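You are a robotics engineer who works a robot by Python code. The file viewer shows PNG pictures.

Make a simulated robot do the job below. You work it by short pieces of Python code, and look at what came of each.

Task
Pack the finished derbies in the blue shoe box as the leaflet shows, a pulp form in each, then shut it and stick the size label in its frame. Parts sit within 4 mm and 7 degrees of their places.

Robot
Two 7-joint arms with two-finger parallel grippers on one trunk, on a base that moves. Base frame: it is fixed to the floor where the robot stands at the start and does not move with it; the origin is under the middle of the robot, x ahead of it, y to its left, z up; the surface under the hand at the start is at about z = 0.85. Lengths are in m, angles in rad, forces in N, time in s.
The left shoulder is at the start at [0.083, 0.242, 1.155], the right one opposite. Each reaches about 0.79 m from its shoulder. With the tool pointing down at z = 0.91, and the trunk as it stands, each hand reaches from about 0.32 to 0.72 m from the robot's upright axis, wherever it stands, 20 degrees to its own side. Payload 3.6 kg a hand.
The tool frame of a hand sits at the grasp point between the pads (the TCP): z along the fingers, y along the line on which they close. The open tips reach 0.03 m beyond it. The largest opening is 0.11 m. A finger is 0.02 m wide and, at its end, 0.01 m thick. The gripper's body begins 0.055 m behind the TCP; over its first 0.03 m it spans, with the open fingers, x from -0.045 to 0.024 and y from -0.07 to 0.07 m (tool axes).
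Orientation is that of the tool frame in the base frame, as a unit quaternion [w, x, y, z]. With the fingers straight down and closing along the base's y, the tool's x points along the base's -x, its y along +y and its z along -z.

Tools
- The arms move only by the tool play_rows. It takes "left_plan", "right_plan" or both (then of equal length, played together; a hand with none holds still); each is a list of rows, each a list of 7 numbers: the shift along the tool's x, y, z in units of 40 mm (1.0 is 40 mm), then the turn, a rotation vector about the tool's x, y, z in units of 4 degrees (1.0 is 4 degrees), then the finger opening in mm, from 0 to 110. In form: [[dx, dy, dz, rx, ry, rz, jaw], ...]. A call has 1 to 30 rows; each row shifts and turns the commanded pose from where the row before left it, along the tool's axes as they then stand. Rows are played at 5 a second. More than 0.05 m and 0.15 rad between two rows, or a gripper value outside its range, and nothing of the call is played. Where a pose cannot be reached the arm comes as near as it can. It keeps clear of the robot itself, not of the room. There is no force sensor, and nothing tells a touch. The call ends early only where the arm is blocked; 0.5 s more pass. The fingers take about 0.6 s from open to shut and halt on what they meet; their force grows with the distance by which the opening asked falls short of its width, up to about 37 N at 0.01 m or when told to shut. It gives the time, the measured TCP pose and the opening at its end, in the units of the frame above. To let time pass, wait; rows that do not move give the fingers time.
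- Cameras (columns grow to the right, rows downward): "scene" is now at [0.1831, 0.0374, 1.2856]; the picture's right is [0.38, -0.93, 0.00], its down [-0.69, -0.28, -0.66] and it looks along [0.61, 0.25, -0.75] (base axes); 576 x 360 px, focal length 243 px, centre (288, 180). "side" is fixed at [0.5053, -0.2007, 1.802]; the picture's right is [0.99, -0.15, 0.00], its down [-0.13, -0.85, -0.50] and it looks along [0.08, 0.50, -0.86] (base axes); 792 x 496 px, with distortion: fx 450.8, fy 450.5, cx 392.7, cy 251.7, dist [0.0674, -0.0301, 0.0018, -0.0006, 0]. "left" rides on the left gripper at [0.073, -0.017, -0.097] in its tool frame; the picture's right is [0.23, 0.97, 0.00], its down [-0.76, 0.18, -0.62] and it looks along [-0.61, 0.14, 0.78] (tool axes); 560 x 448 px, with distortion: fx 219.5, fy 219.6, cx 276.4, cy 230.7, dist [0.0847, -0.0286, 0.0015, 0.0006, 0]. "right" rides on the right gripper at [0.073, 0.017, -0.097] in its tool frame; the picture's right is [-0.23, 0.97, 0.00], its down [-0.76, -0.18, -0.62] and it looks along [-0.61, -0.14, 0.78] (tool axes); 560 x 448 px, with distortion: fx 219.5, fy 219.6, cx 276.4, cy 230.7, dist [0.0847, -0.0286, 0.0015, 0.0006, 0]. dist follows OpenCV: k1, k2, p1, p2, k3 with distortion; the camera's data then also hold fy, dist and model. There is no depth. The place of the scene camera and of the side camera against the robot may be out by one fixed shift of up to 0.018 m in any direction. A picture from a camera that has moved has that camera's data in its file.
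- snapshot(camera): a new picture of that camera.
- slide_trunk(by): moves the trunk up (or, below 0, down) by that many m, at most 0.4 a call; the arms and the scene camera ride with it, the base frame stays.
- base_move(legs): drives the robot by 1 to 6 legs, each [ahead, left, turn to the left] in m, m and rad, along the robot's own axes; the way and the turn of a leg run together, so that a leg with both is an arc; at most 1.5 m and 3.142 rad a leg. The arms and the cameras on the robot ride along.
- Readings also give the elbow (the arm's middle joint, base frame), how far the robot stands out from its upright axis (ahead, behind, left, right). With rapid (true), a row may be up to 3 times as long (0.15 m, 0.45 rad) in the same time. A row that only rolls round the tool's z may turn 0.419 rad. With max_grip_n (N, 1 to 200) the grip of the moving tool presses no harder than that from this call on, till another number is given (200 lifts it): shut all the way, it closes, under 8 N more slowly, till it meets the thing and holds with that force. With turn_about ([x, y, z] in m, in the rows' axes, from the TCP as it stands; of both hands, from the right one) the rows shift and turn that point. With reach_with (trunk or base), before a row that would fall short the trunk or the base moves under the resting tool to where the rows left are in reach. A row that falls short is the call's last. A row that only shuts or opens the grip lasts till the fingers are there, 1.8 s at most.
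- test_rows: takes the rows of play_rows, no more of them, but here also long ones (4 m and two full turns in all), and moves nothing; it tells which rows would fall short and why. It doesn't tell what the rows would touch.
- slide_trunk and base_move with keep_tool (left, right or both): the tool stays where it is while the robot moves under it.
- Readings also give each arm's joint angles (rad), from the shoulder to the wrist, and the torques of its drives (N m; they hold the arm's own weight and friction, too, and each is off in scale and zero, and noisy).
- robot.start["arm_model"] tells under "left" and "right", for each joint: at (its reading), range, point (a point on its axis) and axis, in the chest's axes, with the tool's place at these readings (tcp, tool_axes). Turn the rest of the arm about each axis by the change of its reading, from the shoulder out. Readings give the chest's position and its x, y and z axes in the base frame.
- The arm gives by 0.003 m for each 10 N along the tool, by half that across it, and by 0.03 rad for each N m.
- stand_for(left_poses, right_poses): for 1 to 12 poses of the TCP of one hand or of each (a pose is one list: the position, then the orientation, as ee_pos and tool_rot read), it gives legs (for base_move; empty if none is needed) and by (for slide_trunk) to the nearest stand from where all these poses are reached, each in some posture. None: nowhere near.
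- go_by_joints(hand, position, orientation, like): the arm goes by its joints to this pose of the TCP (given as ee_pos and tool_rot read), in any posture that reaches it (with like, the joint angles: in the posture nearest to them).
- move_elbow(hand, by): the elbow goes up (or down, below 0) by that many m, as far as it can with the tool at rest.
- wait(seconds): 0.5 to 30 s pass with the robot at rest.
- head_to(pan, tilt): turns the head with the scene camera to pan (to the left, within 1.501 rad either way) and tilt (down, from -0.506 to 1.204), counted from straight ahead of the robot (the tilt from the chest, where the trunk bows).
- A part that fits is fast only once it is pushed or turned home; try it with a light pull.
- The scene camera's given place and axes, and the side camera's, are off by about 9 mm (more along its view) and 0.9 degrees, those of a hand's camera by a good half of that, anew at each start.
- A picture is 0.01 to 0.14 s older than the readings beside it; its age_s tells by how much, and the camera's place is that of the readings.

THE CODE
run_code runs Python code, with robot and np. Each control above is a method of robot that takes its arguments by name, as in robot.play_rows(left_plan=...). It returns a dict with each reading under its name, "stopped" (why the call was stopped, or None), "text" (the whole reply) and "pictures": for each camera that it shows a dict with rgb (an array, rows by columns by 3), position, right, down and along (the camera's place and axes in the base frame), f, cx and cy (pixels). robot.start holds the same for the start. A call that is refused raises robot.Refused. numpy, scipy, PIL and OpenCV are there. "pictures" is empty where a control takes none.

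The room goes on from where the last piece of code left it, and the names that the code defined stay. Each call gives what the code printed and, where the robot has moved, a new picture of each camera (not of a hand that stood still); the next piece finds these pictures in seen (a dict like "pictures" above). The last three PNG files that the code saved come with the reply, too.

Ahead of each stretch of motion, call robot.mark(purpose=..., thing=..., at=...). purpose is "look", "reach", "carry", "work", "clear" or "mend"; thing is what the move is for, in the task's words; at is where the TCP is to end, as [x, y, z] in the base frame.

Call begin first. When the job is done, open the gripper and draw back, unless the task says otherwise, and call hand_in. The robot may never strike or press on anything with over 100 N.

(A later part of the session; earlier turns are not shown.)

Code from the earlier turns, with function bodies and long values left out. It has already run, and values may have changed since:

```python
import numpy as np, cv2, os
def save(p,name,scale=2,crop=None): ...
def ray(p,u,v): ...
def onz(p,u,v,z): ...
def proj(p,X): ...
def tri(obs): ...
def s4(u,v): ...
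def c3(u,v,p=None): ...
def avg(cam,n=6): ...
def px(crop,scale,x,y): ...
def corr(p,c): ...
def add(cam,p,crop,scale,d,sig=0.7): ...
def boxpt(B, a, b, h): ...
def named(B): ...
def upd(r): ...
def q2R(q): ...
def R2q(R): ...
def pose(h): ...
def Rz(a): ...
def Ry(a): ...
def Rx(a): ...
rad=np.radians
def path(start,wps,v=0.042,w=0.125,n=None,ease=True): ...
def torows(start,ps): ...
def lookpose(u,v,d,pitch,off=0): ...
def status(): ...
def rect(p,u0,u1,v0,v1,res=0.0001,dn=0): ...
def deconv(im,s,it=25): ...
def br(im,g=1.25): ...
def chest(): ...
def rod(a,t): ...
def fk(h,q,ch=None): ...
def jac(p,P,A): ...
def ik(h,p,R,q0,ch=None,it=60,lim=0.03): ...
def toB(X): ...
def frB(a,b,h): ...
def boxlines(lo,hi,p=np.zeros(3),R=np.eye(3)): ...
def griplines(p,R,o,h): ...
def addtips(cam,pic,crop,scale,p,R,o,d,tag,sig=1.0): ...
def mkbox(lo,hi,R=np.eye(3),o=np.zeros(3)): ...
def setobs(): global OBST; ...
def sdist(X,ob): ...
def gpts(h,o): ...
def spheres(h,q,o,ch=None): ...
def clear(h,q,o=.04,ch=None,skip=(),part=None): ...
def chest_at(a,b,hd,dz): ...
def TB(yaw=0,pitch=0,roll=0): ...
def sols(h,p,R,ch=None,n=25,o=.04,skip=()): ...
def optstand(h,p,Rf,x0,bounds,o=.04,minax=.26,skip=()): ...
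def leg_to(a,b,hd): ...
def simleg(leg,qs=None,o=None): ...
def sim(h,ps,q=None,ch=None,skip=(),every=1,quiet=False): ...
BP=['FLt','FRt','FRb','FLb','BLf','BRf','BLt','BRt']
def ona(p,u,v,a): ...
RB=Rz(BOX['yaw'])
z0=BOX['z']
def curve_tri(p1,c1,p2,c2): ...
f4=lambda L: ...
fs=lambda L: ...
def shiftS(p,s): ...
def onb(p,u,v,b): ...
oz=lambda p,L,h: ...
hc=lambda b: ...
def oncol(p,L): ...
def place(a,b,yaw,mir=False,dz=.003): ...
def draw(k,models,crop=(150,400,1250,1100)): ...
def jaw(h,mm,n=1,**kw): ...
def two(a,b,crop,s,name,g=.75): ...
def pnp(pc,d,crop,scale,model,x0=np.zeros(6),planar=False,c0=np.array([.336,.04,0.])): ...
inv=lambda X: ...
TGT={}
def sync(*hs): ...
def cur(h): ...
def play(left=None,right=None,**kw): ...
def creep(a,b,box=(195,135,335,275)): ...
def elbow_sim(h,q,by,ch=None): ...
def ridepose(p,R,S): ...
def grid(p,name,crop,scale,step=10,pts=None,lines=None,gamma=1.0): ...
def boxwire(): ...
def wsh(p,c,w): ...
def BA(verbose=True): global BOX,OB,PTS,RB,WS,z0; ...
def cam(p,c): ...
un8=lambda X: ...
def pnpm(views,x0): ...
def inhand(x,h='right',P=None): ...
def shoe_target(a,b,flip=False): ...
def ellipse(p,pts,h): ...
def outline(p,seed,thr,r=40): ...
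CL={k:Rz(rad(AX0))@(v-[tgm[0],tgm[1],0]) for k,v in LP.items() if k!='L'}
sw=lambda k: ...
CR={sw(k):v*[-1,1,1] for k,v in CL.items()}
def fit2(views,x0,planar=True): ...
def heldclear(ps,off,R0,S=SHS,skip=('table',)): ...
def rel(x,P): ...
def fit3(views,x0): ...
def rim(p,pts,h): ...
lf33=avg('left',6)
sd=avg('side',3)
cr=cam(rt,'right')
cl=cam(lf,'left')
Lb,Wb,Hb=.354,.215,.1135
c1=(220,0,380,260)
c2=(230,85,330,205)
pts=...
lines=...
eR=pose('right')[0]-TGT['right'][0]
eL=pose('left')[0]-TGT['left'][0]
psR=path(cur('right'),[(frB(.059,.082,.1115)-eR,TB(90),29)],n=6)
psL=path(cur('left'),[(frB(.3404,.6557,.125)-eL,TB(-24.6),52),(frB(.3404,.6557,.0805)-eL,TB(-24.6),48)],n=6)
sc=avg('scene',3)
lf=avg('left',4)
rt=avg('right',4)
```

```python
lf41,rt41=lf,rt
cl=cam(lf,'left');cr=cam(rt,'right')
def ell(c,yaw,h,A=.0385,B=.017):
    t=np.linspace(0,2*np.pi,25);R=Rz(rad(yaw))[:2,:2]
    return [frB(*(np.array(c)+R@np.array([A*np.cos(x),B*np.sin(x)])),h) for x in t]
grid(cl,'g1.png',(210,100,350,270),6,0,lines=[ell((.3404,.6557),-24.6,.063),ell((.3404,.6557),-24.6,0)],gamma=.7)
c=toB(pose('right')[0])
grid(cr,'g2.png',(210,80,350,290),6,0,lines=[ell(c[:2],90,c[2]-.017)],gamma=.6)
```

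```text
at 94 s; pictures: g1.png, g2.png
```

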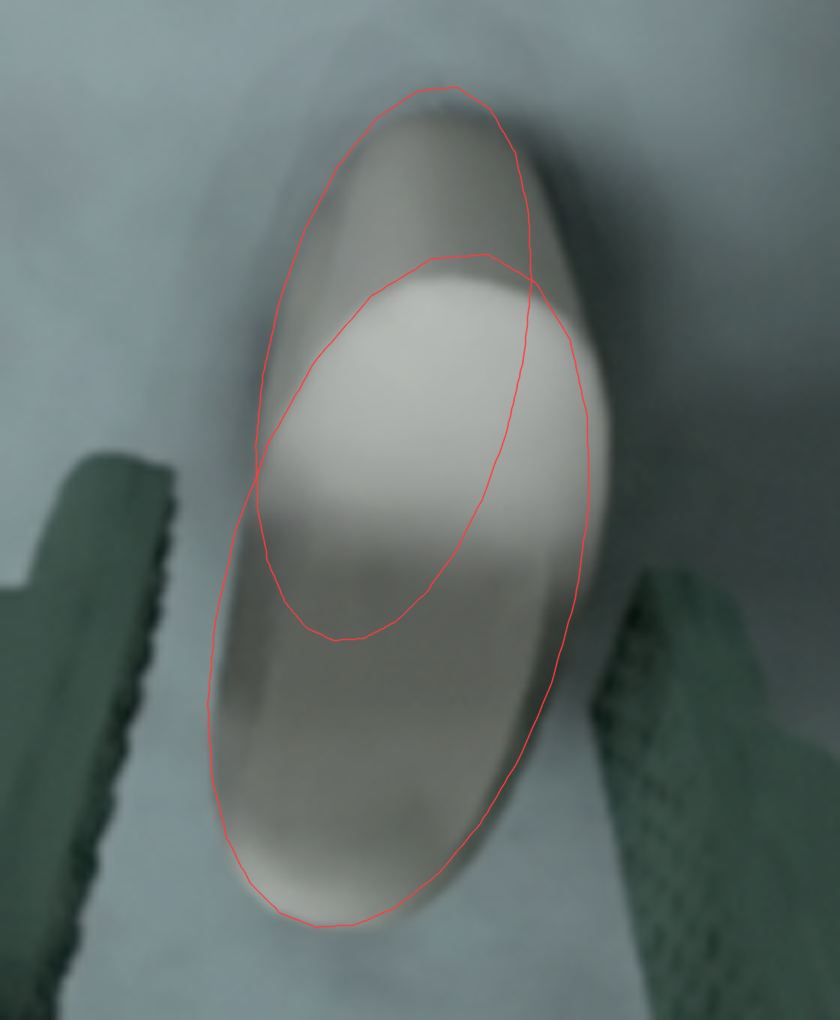

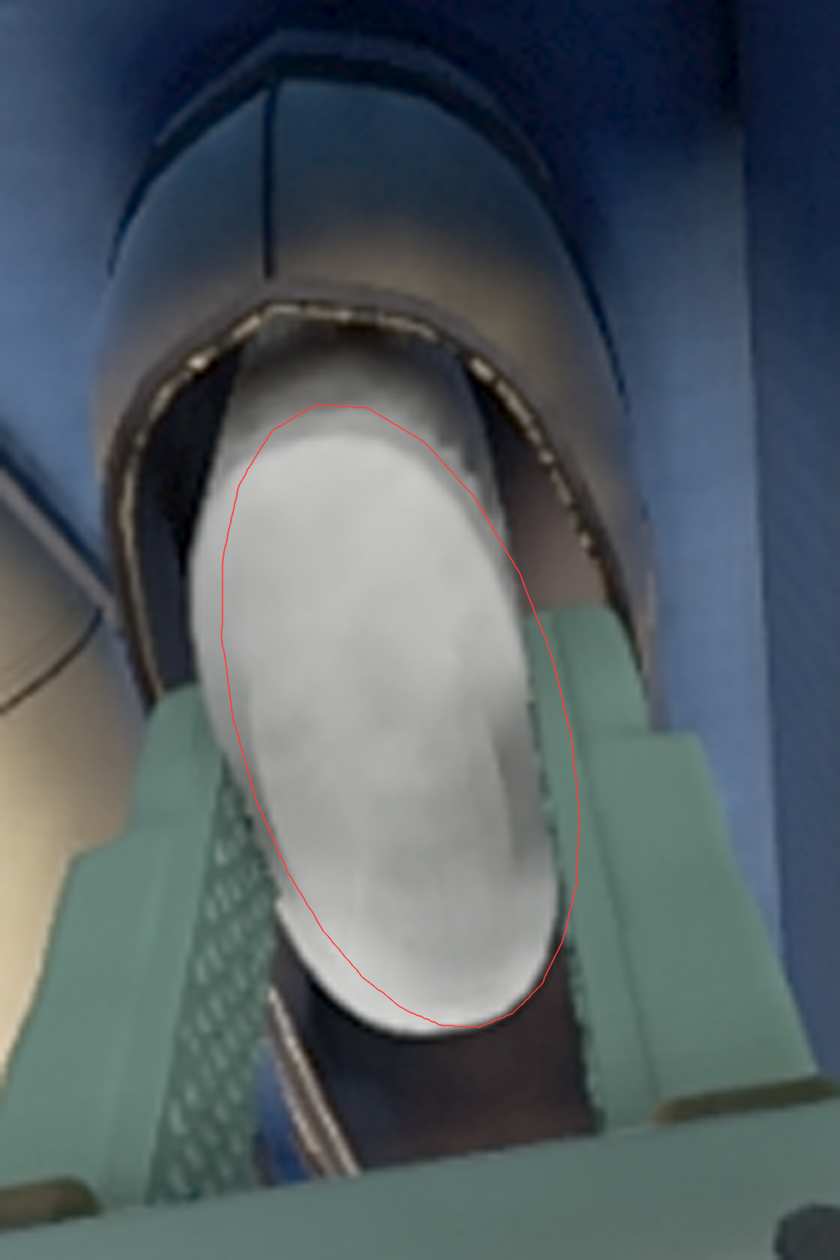

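```python
p,R,j=cur('right'); dz=np.array([0,0,-.002])
psR=[(p+dz,R,29),(p+dz,R,29),(p+dz,R,38),(p+dz,R,42),(p+dz,R,42)]
p,R,j=cur('left')
psL=[(p,R,x) for x in(40,34,29,29,29)]
robot.mark(purpose='carry',thing='pulp form',at=psR[-1][0].tolist())
r=play(left=psL,right=psR); status()
print(toB(pose('left')[0]).round(4),toB(pose('right')[0]).round(4))
lf=avg('left',4); rt=avg('right',4)
cl=cam(lf,'left');cr=cam(rt,'right')
c=toB(pose('right')[0])
grid(cr,'g2.png',(210,80,350,290),6,0,lines=[ell(c[:2],90,c[2]-.017)],gamma=.6)
c=toB(pose('left')[0])
grid(cl,'g1.png',(210,100,350,270),6,0,lines=[ell(c[:2],-24.6,.063)],gamma=.7)
```

```text
left err mm [0.1 1.1 1.1] deg [ 0.13  0.34 -0.24] open 0.031
right err mm [-0.7  0.3 -1.5] deg [-0.03  0.16  0.13] open 0.0414
left [0.5535 0.7475 0.9308] open 0.031 q [ 1.27  1.09 -1.77  1.24  1.92 -1.23  0.49] elbow [0.308, 0.7798, 1.2643]
right [0.474  0.1129 0.961 ] open 0.0414 q [ 1.38  0.57 -1.83  1.73  1.72 -1.46 -0.35] elbow [0.336, -0.1176, 1.255]
t 95.3 base [0.0646, 0.2954, -0.085] trunk [-0.441, 0.322] chest [0.0838, 0.2953, 1.3293] [0.9947, -0.0896, -0.0508]
[0.3412 0.6556 0.0799] [0.0595 0.0814 0.1101]
at 95 s; pictures: scene, right, left, side, g2.png, g1.png
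```

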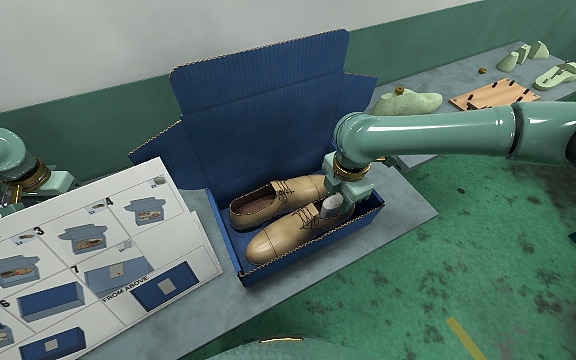

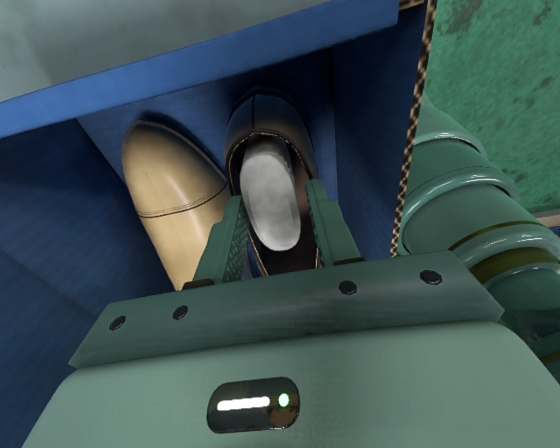

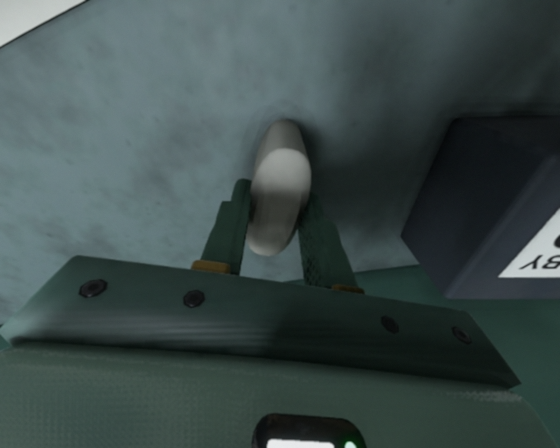

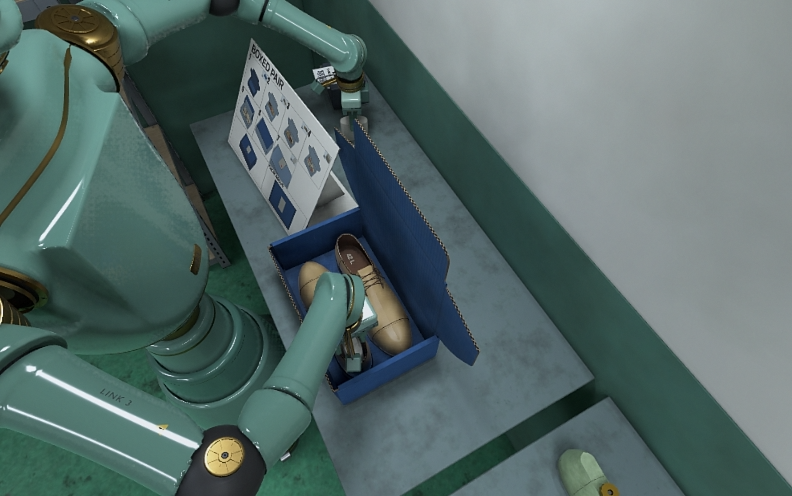

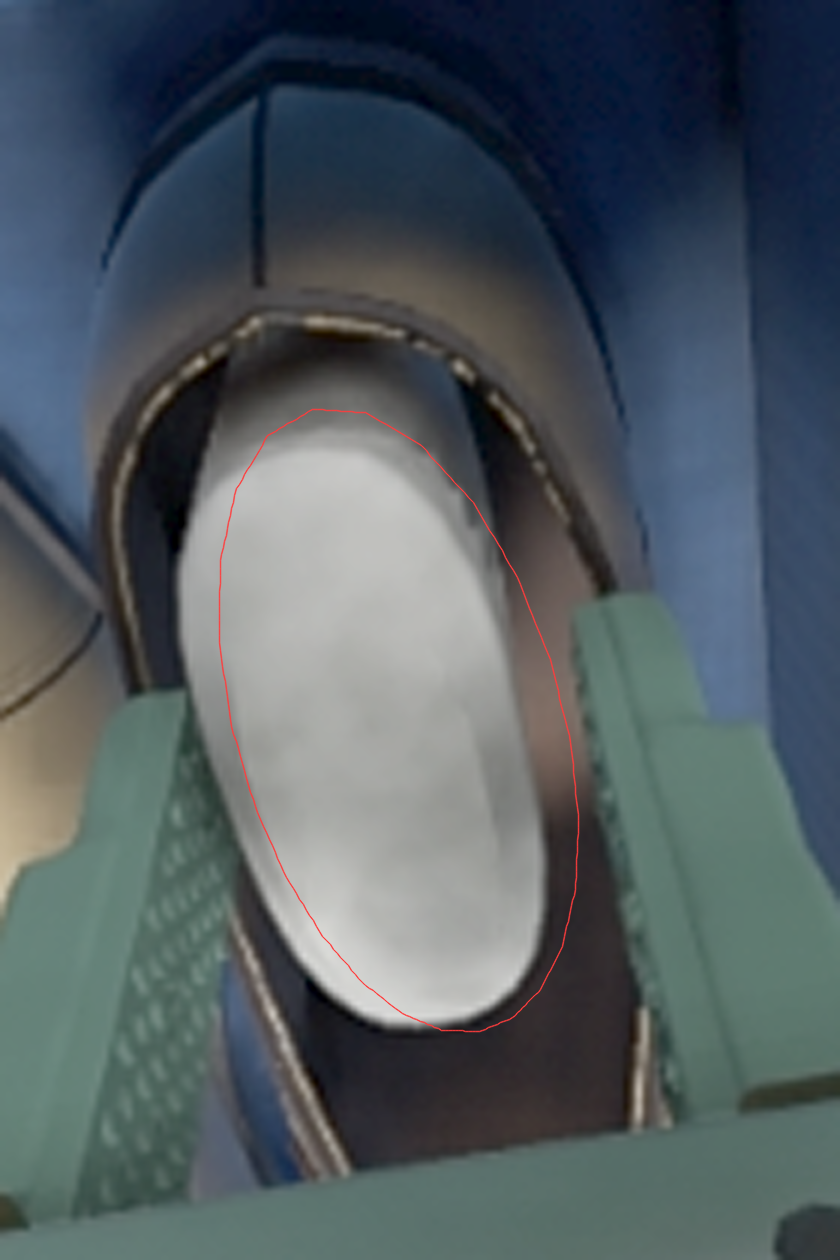

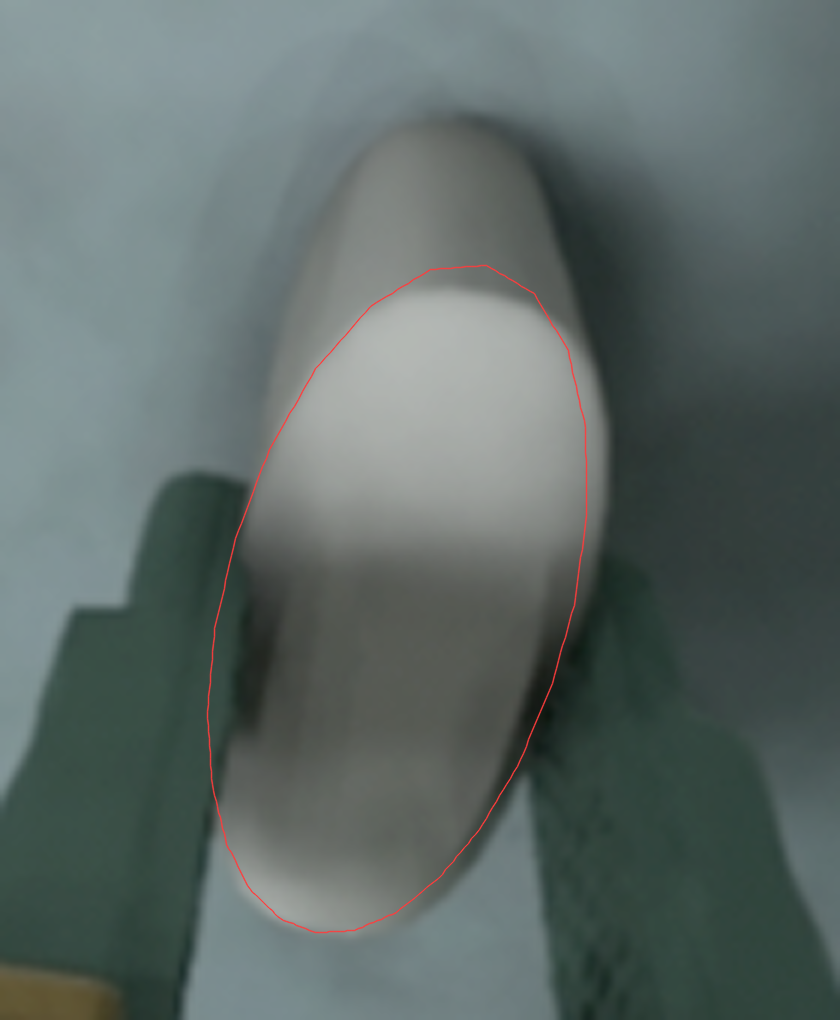

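```python
sc=avg('scene',6); sd=avg('side',6); sc42,sd42=sc,sd
grid(cam(sc,'scene'),'g1.png',(115,100,245,290),7,0,gamma=.7)
grid(cam(sd,'side'),'g2.png',(280,110,400,250),9,0,gamma=.7)
```

```text
at 95 s; pictures: g1.png, g2.png
```

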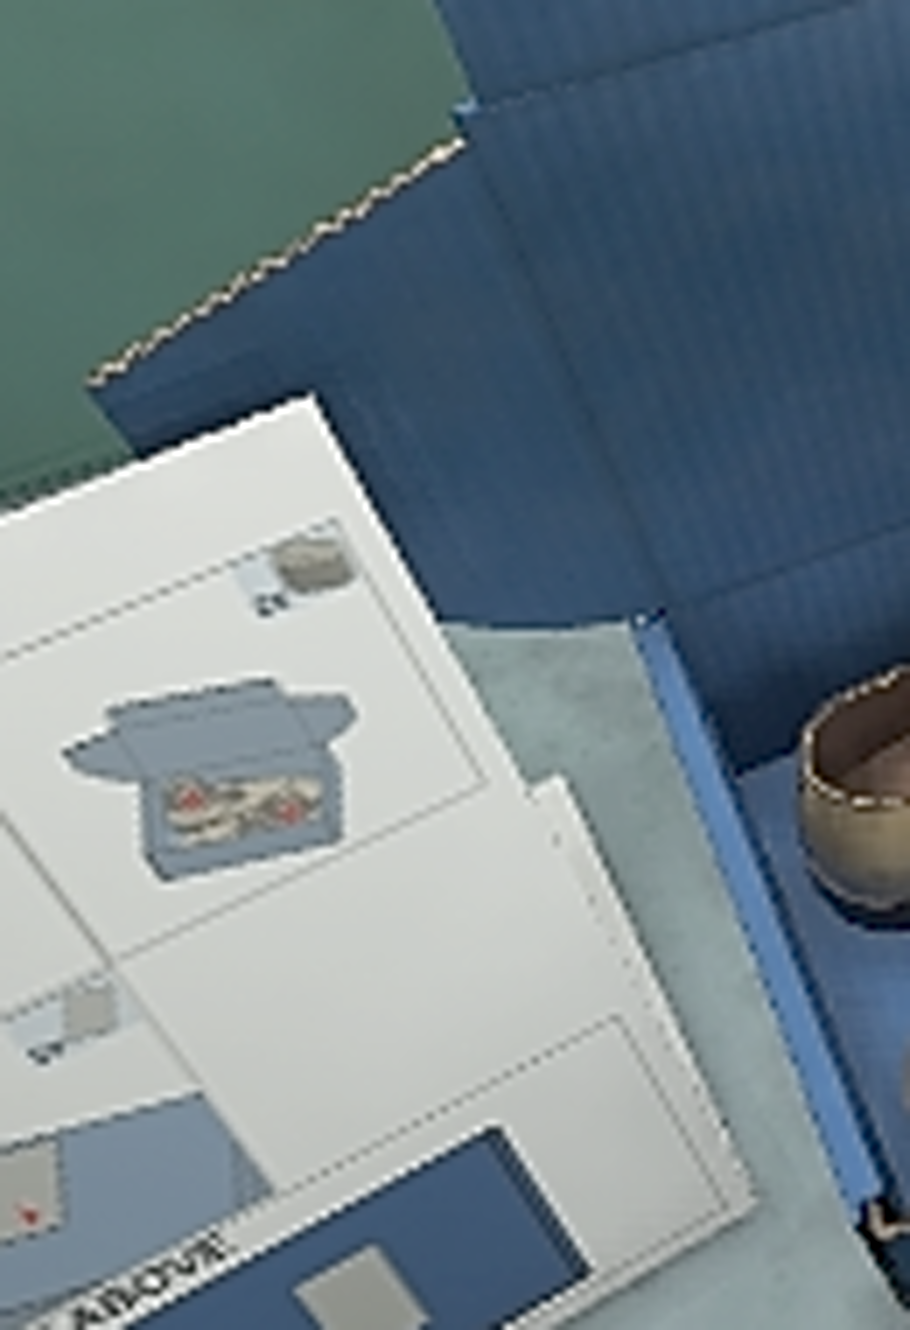

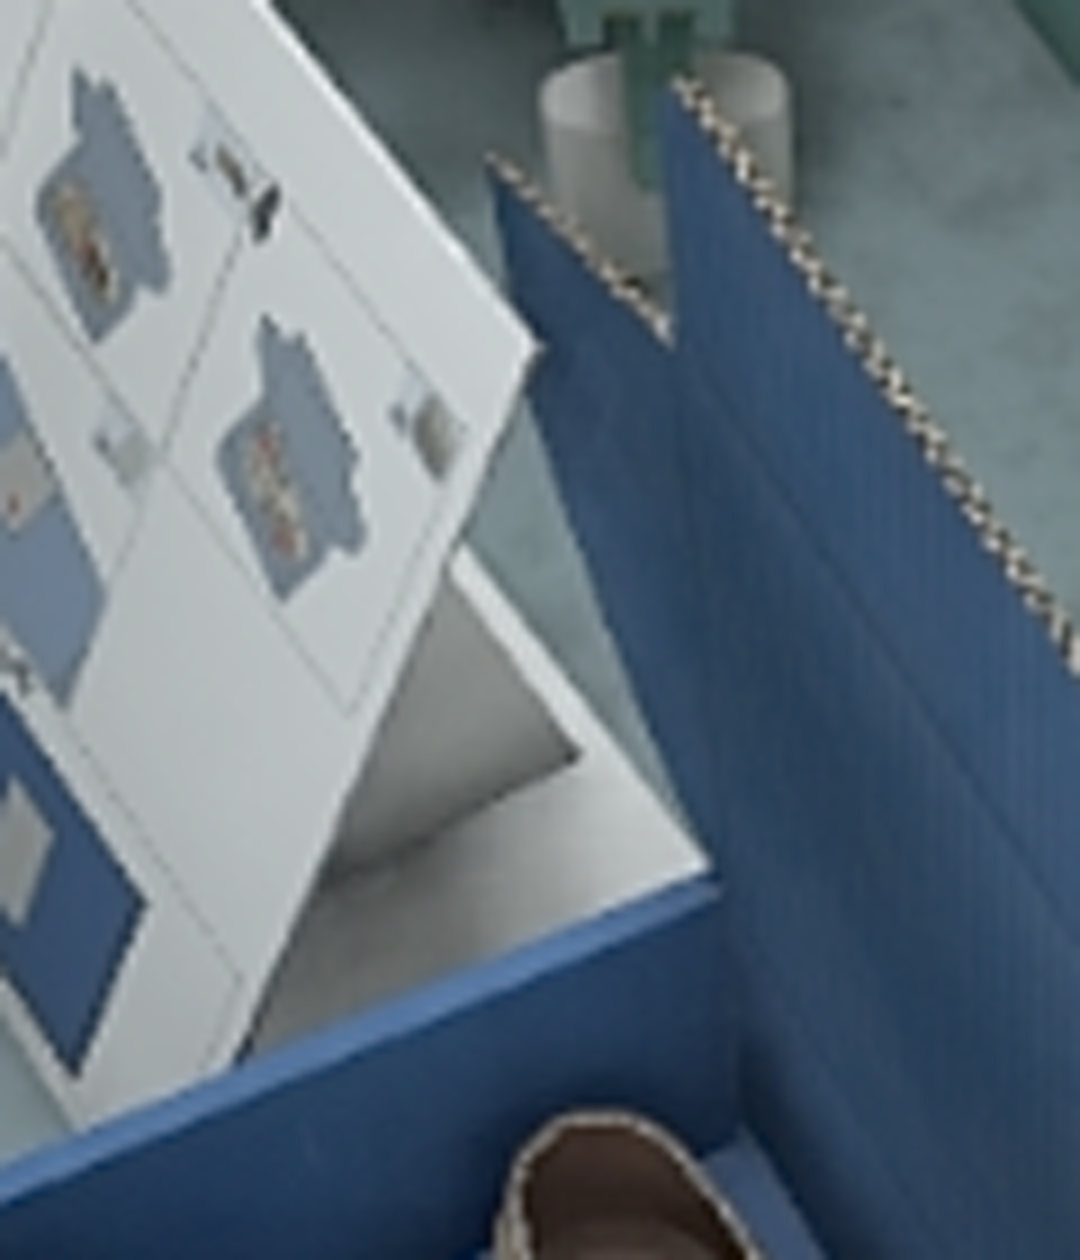

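```python
cs=cam(sc42,'scene');cd=cam(sd42,'side')
c1=(115,100,245,290);c2=(280,110,400,250)
for nm,a,b in [('leaf TR',(312,393),(537,343)),('wing tip',(88,383),(488,153)),('wing root',(465,143),(672,345))]:
    print(nm,tri([(cs,*px(c1,7,*a)),(cd,*px(c2,9,*b))]))
    X=tri([(cs,*px(c1,7,*a)),(cd,*px(c2,9,*b))]); X=X[0] if isinstance(X,tuple) else X; print(toB(X).round(4))
print('leaf BR',toB(onz(cs,*px(c1,7,755,1200),z0+.003)).round(4),'base back R',toB(onz(cs,*px(c1,7,562,775),z0+.003)).round(4))
```

```text
leaf TR (array([0.506 , 0.4608, 1.1161]), [0.0008, 0.0008])
[0.203  0.4    0.2651]
wing tip (array([0.5011, 0.5053, 1.1314]), [0.0006, 0.0006])
[0.2128 0.4436 0.2805]
wing root (array([0.5345, 0.4097, 1.1659]), [0.0001, 0.0001])
[0.2133 0.3423 0.315 ]
leaf BR [0.0563 0.3877 0.003 ] base back R [0.2433 0.4038 0.003 ]
at 95 s; pictures: none, as the robot has not moved
```

```python
for s in(2,-2): print(s,(RB.T@TB(-90,0,s))[:,2].round(3))
sg=2 if (RB.T@TB(-90,0,2))[0,2]>0 else -2
RLp=TB(-90,0,sg)
pL=toB(TGT['left'][0]);pR=toB(TGT['right'][0]);print(pL,pR)
psL=path(cur('left'),[(frB(pL[0],pL[1],.16),TB(-25),29),(frB(.325,.645,.31),TB(-30),29),(frB(.24,.61,.385),TB(-45),29),(frB(.13,.52,.385),TB(-62),29),(frB(.11,.36,.31),TB(-82,0,sg),29),(frB(.148,.278,.235),RLp,29),(frB(.153,.272,.198),RLp,29)])
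psR=path(cur('right'),[(frB(pR[0],pR[1],.15),TB(90),42),(frB(.07,.055,.185),TB(65),40),(frB(.107,.005,.175),TB(0),36)],n=len(psL))
print(len(psL))
sim('left',psL,every=2); sim('right',psR,every=3)
FS=np.array([[x,0,z,.018] for x in(-.022,0,.022) for z in(-.063,-.035)])
print(heldclear(psL,np.zeros(3),TB(0),S=FS))
for h,ps in(('left',psL),('right',psR)): print(robot.test_rows(**{h+'_plan':torows(cur(h),ps)})['text'][:300])
```

```text
2 [ 0.035  0.    -0.999]
-2 [-0.035 -0.    -0.999]
[0.3407 0.6545 0.0787] [0.06   0.0809 0.1115]
22
0 [0.341 0.655 0.099] [ 1.31  1.12 -1.76  1.29  1.92 -1.28  0.53] e0.000 clr 0.055 leaf 75 elb [0.12 0.78 0.42]
2 [0.34  0.654 0.179] [ 1.48  1.22 -1.74  1.44  2.   -1.51  0.64] e0.000 clr 0.049 leaf 56 elb [0.1  0.8  0.45]
4 [0.334 0.65  0.258] [ 1.65  1.27 -1.7   1.54  2.13 -1.77  0.74] e0.000 clr 0.095 leaf 56 elb [0.09 0.81 0.48]
6 [0.313 0.64  0.334] [ 1.82  1.3  -1.67  1.64  2.31 -2.04  0.86] e0.000 clr 0.109 leaf 11 elb [0.09 0.82 0.5 ]
8 [0.255 0.617 0.382] [ 1.96  1.36 -1.66  1.89  2.52 -2.24  1.01] e0.000 clr 0.096 leaf 11 elb [0.07 0.83 0.51]
10 [0.185 0.578 0.385] [ 2.    1.37 -1.64  2.16  2.6  -2.22  1.11] e0.000 clr 0.087 leaf 23 elb [0.07 0.83 0.51]
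12 [0.13  0.521 0.385] [ 2.01  1.24 -1.62  2.33  2.61 -2.12  1.19] e0.000 clr 0.097 leaf 22 elb [0.09 0.8  0.53]
14 [0.114 0.447 0.364] [ 1.91  0.97 -1.6   2.32  2.47 -1.98  1.19] e0.000 clr 0.077 wingL 22 elb [0.14 0.73 0.53]
16 [0.109 0.378 0.323] [ 1.76  0.72 -1.6   2.21  2.28 -1.91  1.14] e0.000 clr 0.054 lid 48 elb [0.17 0.66 0.51]
18 [0.126 0.314 0.279] [ 1.62  0.53 -1.6   1.99  2.13 -1.89  0.99] e0.000 clr 0.031 lid 48 elb [0.18 0.6  0.48]
20 [0.151 0.274 0.218] [ 1.45  0.41 -1.59  1.75  1.96 -1.85  0.79] e0.000 clr 0.007 lid 48 elb [0.17 0.56 0.43]
21 [0.153 0.272 0.198] [ 1.41  0.4  -1.59  1.72  1.9  -1.82  0.76] e0.000 clr 0.005 lid 50 elb [0.17 0.56 0.41]
worst (np.float64(0.004610103626230974), 'lid', 50)
0 [0.06  0.081 0.125] [ 1.41  0.59 -1.82  1.75  1.75 -1.48 -0.34] e0.000 clr 0.025 wF 18 elb [-0.15 -0.09  0.41]
3 [0.062 0.074 0.171] [ 1.52  0.62 -1.82  1.81  1.87 -1.54 -0.16] e0.000 clr 0.040 wF 23 elb [-0.15 -0.1   0.44]
6 [0.069 0.057 0.185] [ 1.57  0.64 -1.83  1.77  1.92 -1.54  0.02] e0.000 clr 0.049 wR 11 elb [-0.16 -0.11  0.46]
9 [0.076 0.044 0.185] [ 1.58  0.64 -1.85  1.73  1.94 -1.52  0.2 ] e0.000 clr 0.042 wR 11 elb [-0.16 -0.11  0.46]
12 [0.083 0.033 0.184] [ 1.6   0.64 -1.87  1.68  1.95 -1.5   0.39] e0.000 clr 0.039 wR 11 elb [-0.15 -0.11  0.46]
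15 [0.091 0.022 0.183] [ 1.61  0.63 -1.89  1.63  1.97 -1.48  0.57] e0.000 clr 0.038 wR 10 elb [-0.15 -0.1   0.47]
18 [0.099 0.012 0.179] [ 1.62  0.61 -1.91  1.57  1.99 -1.46  0.76] e0.000 clr 0.036 wR 10 elb [-0.15 -0.1   0.47]
21 [0.107 0.005 0.175] [ 1.62  0.59 -1.93  1.52  2.   -1.43  0.91] e0.000 clr 0.033 wR 23 elb [-0.14 -0.1   0.47]
worst (np.float64(0.024715646304040384), 'wF', 18)
[(0.083, 'disp'), (0.083, 'disp'), (0.093, 'disp'), (0.115, 'disp'), (0.118, 'leaf'), (0.106, 'leaf'), (0.092, 'leaf'), (0.072, 'leaf'), (0.057, 'leaf'), (0.04, 'leaf'), (0.036, 'leaf'), (0.047, 'leaf'), (0.066, 'leaf'), (0.072, 'wingL'), (0.073, 'leaf'), (0.067, 'leaf'), (0.058, 'leaf'), (0.052, 'leaf'), (0.059, 'leaf'), (0.044, 'lid'), (0.034, 'lid'), (0.032, 'lid')]
every row is in reach
every row is in reach
at 95 s; pictures: scene, side
```

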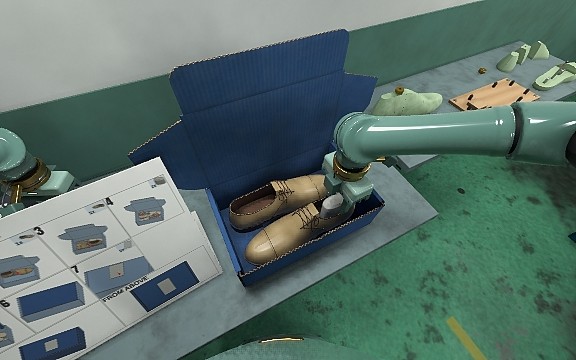

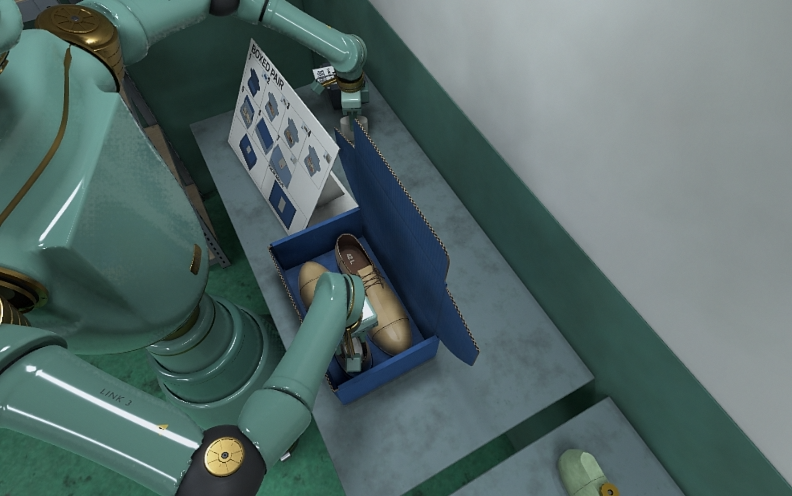

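```python
robot.mark(purpose='carry',thing='pulp form',at=psL[-1][0].tolist())
r=play(left=psL,right=psR); status()
print(toB(pose('left')[0]).round(4),toB(pose('right')[0]).round(4))
lf=avg('left',4); rt=avg('right',4); lf43,rt43=lf,rt
cl=cam(lf,'left');cr=cam(rt,'right')
col=lambda a0,b0,s:[frB(a0+y,b0+s*x,h) for x,y,h in [(.108,0,.087),(.09,.02,.083),(.09,-.02,.083),(.06,.025,.075),(.06,-.025,.075),(0,0,.107)]]
grid(cr,'g2.png',(230,0,520,290),4,0,lines=[ell((.059,.082),90,.093)]+lines,pts=col(.059,.1445,-1),gamma=.6)
grid(cl,'g1.png',(180,0,400,280),5,0,lines=lines,pts=col(.1568,.21,1),gamma=.6)
```

```text
left err mm [-0.5  0.8 -1.8] deg [ 0.19  0.31 -0.18] open 0.031
right err mm [-1.7  0.6 -1.5] deg [-0.13  0.09  0.23] open 0.0368
left [0.4999 0.3243 1.0471] open 0.031 q [ 1.44  0.4  -1.64  1.73  1.9  -1.78  0.75] elbow [0.4247, 0.6009, 1.2758]
right [0.5421 0.0567 1.0244] open 0.0368 q [ 1.6   0.59 -1.91  1.52  1.98 -1.45  0.92] elbow [0.3441, -0.1245, 1.3147]
t 100.3 base [0.0646, 0.2954, -0.085] trunk [-0.441, 0.322] chest [0.083, 0.2944, 1.3307] [0.9947, -0.0896, -0.0499]
[0.1528 0.2729 0.1962] [0.1056 0.0061 0.1735]
at 100 s; pictures: scene, right, left, side, g2.png, g1.png
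```

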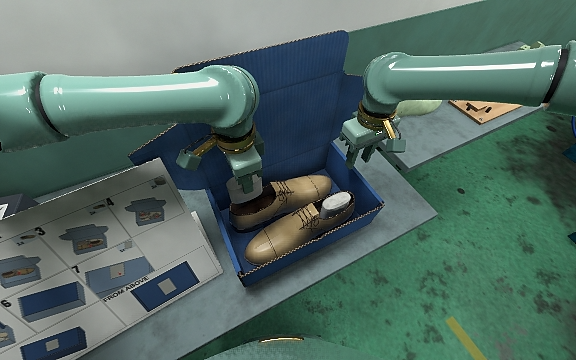

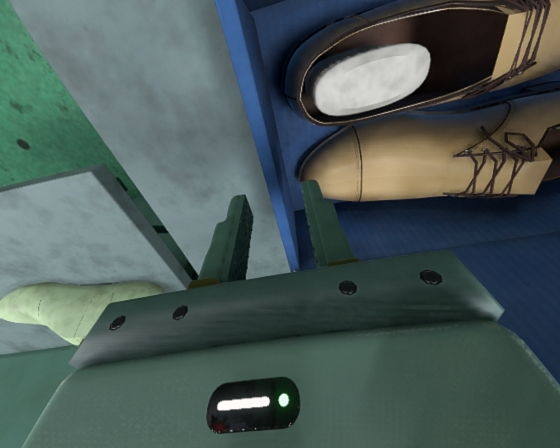

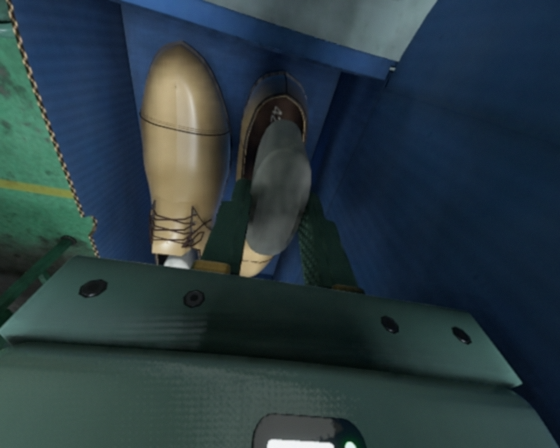

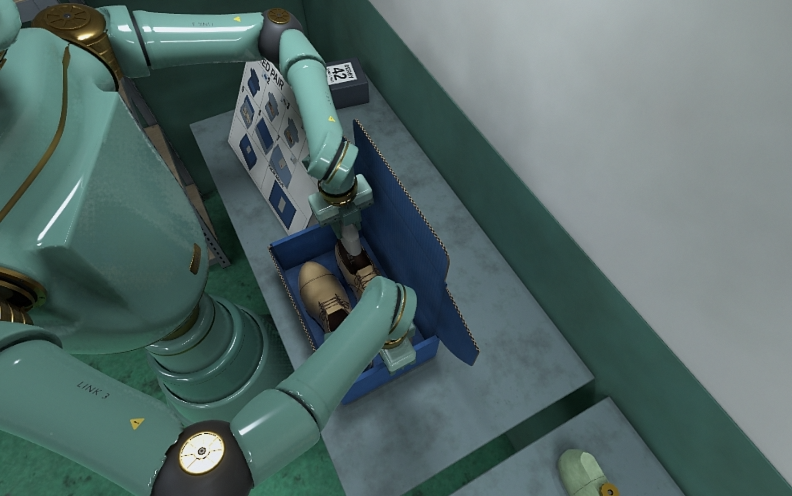

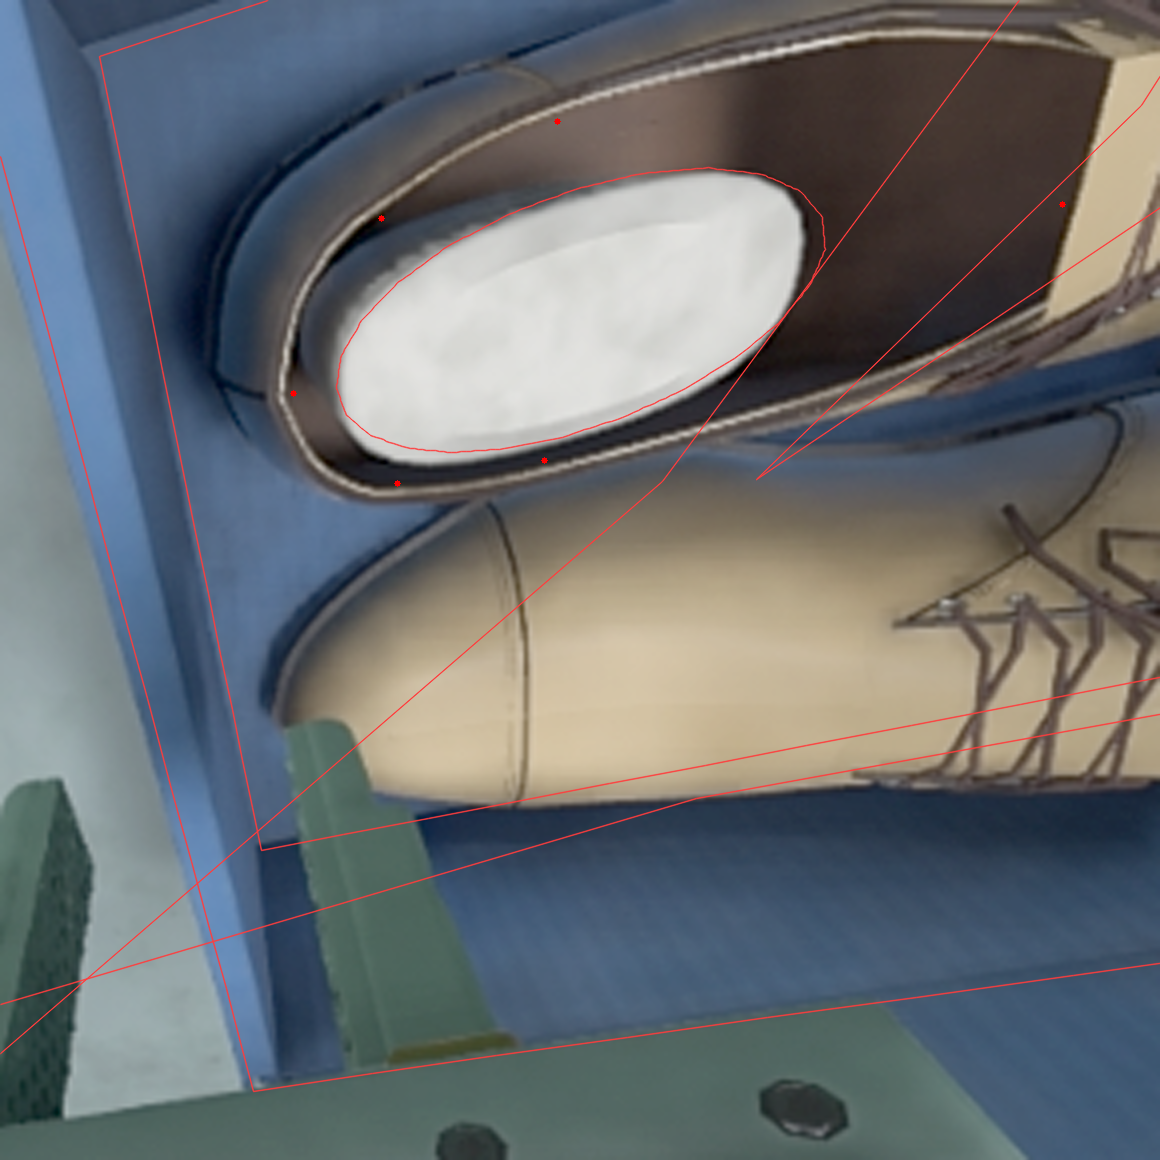

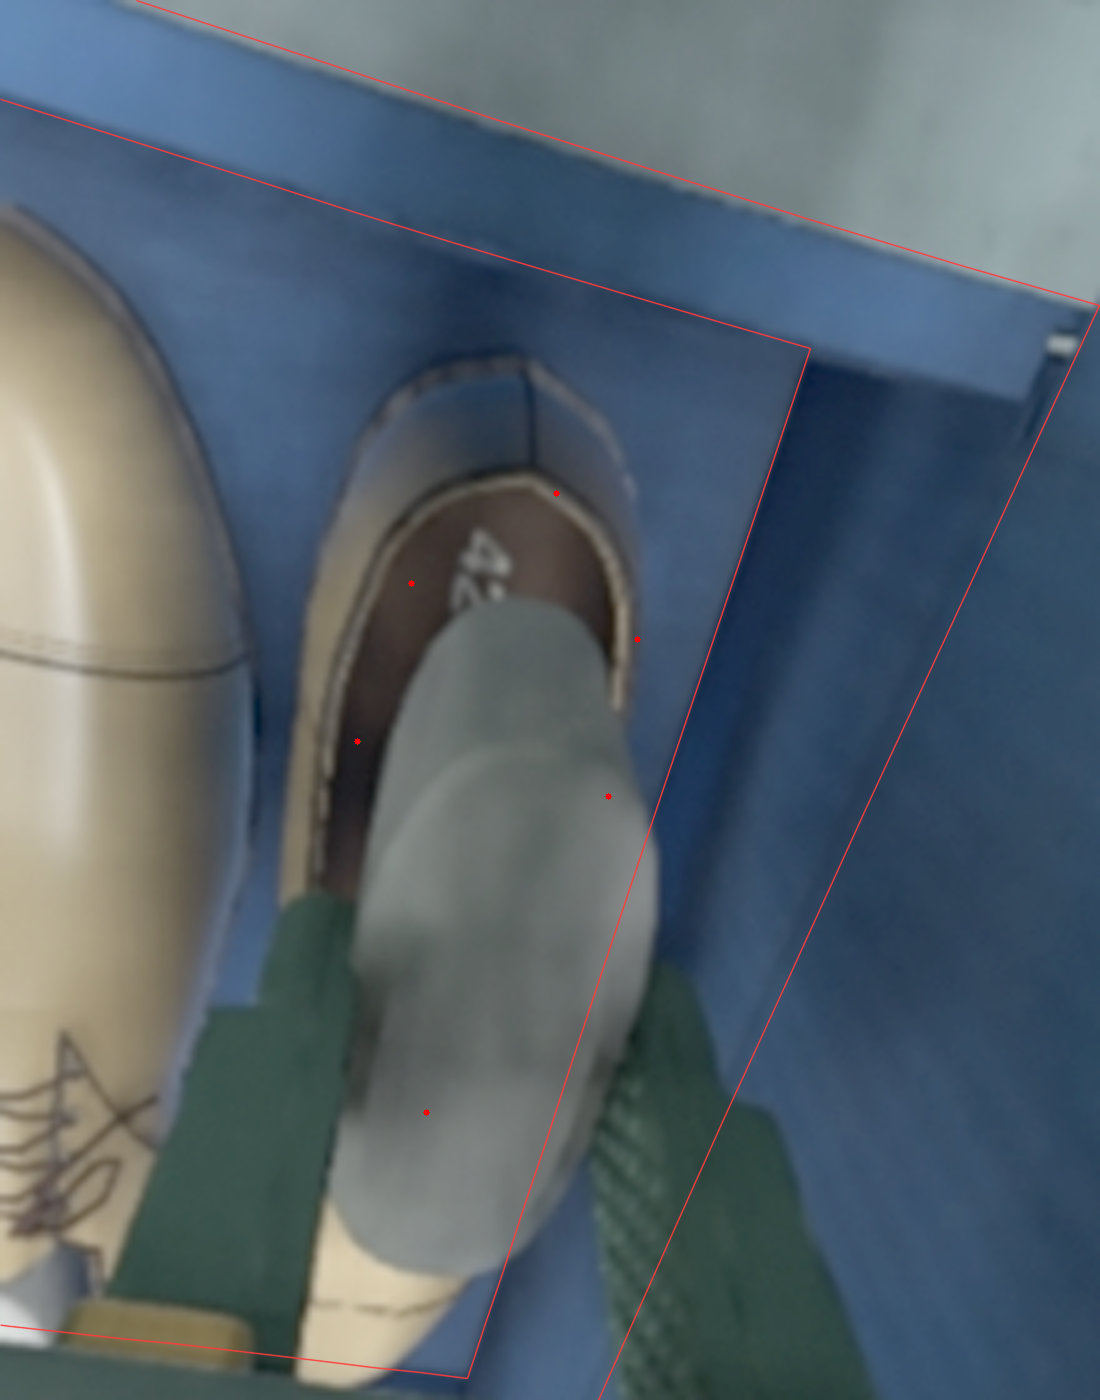

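```python
print({k:np.round(v,4).tolist() for k,v in CL.items()}); print({k:np.round(v,4).tolist() for k,v in CR.items()})
c1=(180,0,400,280)
for nm,(x,y),h in [('heel',(530,478),.087),('col L1',(385,555),.083),('col R1',(622,610),.083),('col L2',(330,720),.076),('col R2',(618,700),.079),('col L3',(318,880),.074),('sole heel',(525,360),.024),('floor corner',(810,352),.003),('floor back',(715,640),.003),('wall in corner',(1022,400),.1135)]:
    print(nm,toB(onz(cl,*px(c1,5,x,y),z0+h)).round(4))
c33=cam(lf33,'left');c2=(100,0,560,330)
for nm,(x,y),h in [('heel',(1160,250),.087),('tg1',(890,706),.107),('tg2',(992,735),.107),('toe',(742,980),.02),('floor corner',(1270,218),.003),('wall in corner',(1545,215),.1135)]:
    print(nm,toB(onz(c33,*px(c2,4,x,y),z0+h)).round(4))
X,e=tri([(cl,*px(c1,5,530,478)),(c33,*px(c2,4,1160,250))]);print('heel tri',toB(X).round(4),e)
```

```text
{'eB1': [0.0225, -0.0403, 0.0785], 'eB2': [0.0214, -0.0309, 0.0855], 'eF1': [-0.0214, -0.0398, 0.0779], 'eF2': [-0.0212, -0.0297, 0.0791], 'heel': [0.0001, 0.1087, 0.0845], 'kF': [-0.026, 0.0167, 0.0736], 'leB': [0.0363, -0.0224, 0.0606], 'leF': [-0.032, -0.0213, 0.0564], 'lo': [-0.0255, -0.0154, 0.0759], 'stB': [0.0197, -0.0493, 0.0733], 'stF': [-0.019, -0.0497, 0.074], 'tgB': [0.0151, 0.0004, 0.1036], 'tgF': [-0.0151, -0.0004, 0.1044], 'x1': [0.0007, -0.0352, 0.0813], 'x2': [-0.0006, -0.0255, 0.0916], 'x3': [-0.0013, -0.0165, 0.0995], 'toe': [0.0001, -0.185, 0.011]}
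{'eF1': [-0.0225, -0.0403, 0.0785], 'eF2': [-0.0214, -0.0309, 0.0855], 'eB1': [0.0214, -0.0398, 0.0779], 'eB2': [0.0212, -0.0297, 0.0791], 'heel': [-0.0001, 0.1087, 0.0845], 'kB': [0.026, 0.0167, 0.0736], 'leF': [-0.0363, -0.0224, 0.0606], 'leB': [0.032, -0.0213, 0.0564], 'lo': [0.0255, -0.0154, 0.0759], 'stF': [-0.0197, -0.0493, 0.0733], 'stB': [0.019, -0.0497, 0.074], 'tgF': [-0.0151, 0.0004, 0.1036], 'tgB': [0.0151, -0.0004, 0.1044], 'x1': [-0.0007, -0.0352, 0.0813], 'x2': [0.0006, -0.0255, 0.0916], 'x3': [0.0013, -0.0165, 0.0995], 'toe': [-0.0001, -0.185, 0.011]}
heel [0.1523 0.319  0.087 ]
col L1 [0.132  0.3031 0.083 ]
col R1 [0.1728 0.3037 0.083 ]
col L2 [0.1264 0.2731 0.076 ]
col R2 [0.1774 0.2887 0.079 ]
col L3 [0.1281 0.2403 0.074 ]
sole heel [0.1529 0.33   0.024 ]
floor corner [0.2122 0.3429 0.003 ]
floor back [0.2127 0.2875 0.003 ]
wall in corner [0.2107 0.3434 0.1135]
heel [0.1534 0.3189 0.087 ]
tg1 [0.1381 0.2072 0.107 ]
tg2 [0.1708 0.2084 0.107 ]
toe [0.1651 0.0205 0.02  ]
floor corner [0.2124 0.3432 0.003 ]
wall in corner [0.2125 0.3448 0.1135]
heel tri [0.1523 0.3189 0.0893] [0.0003, 0.0003]
at 100 s; pictures: none, as the robot has not moved
```

```python
ptsL=[frB(.1568+v[0],.21+v[1],v[2]+.003) for v in CL.values()]
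ptsR=[frB(.059-v[0],.1445-v[1],v[2]+.003) for v in CR.values()]
grid(cr,'g1.png',(280,0,560,230),6,0,pts=ptsL+ptsR,gamma=.7)
grid(c33,'g2.png',(200,0,420,260),6,0,pts=ptsL+ptsR,gamma=.7)
grid(cl,'g3.png',(120,20,330,290),6,0,pts=ptsL+ptsR,gamma=.7)
```

```text
at 100 s; pictures: g1.png, g2.png, g3.png
```

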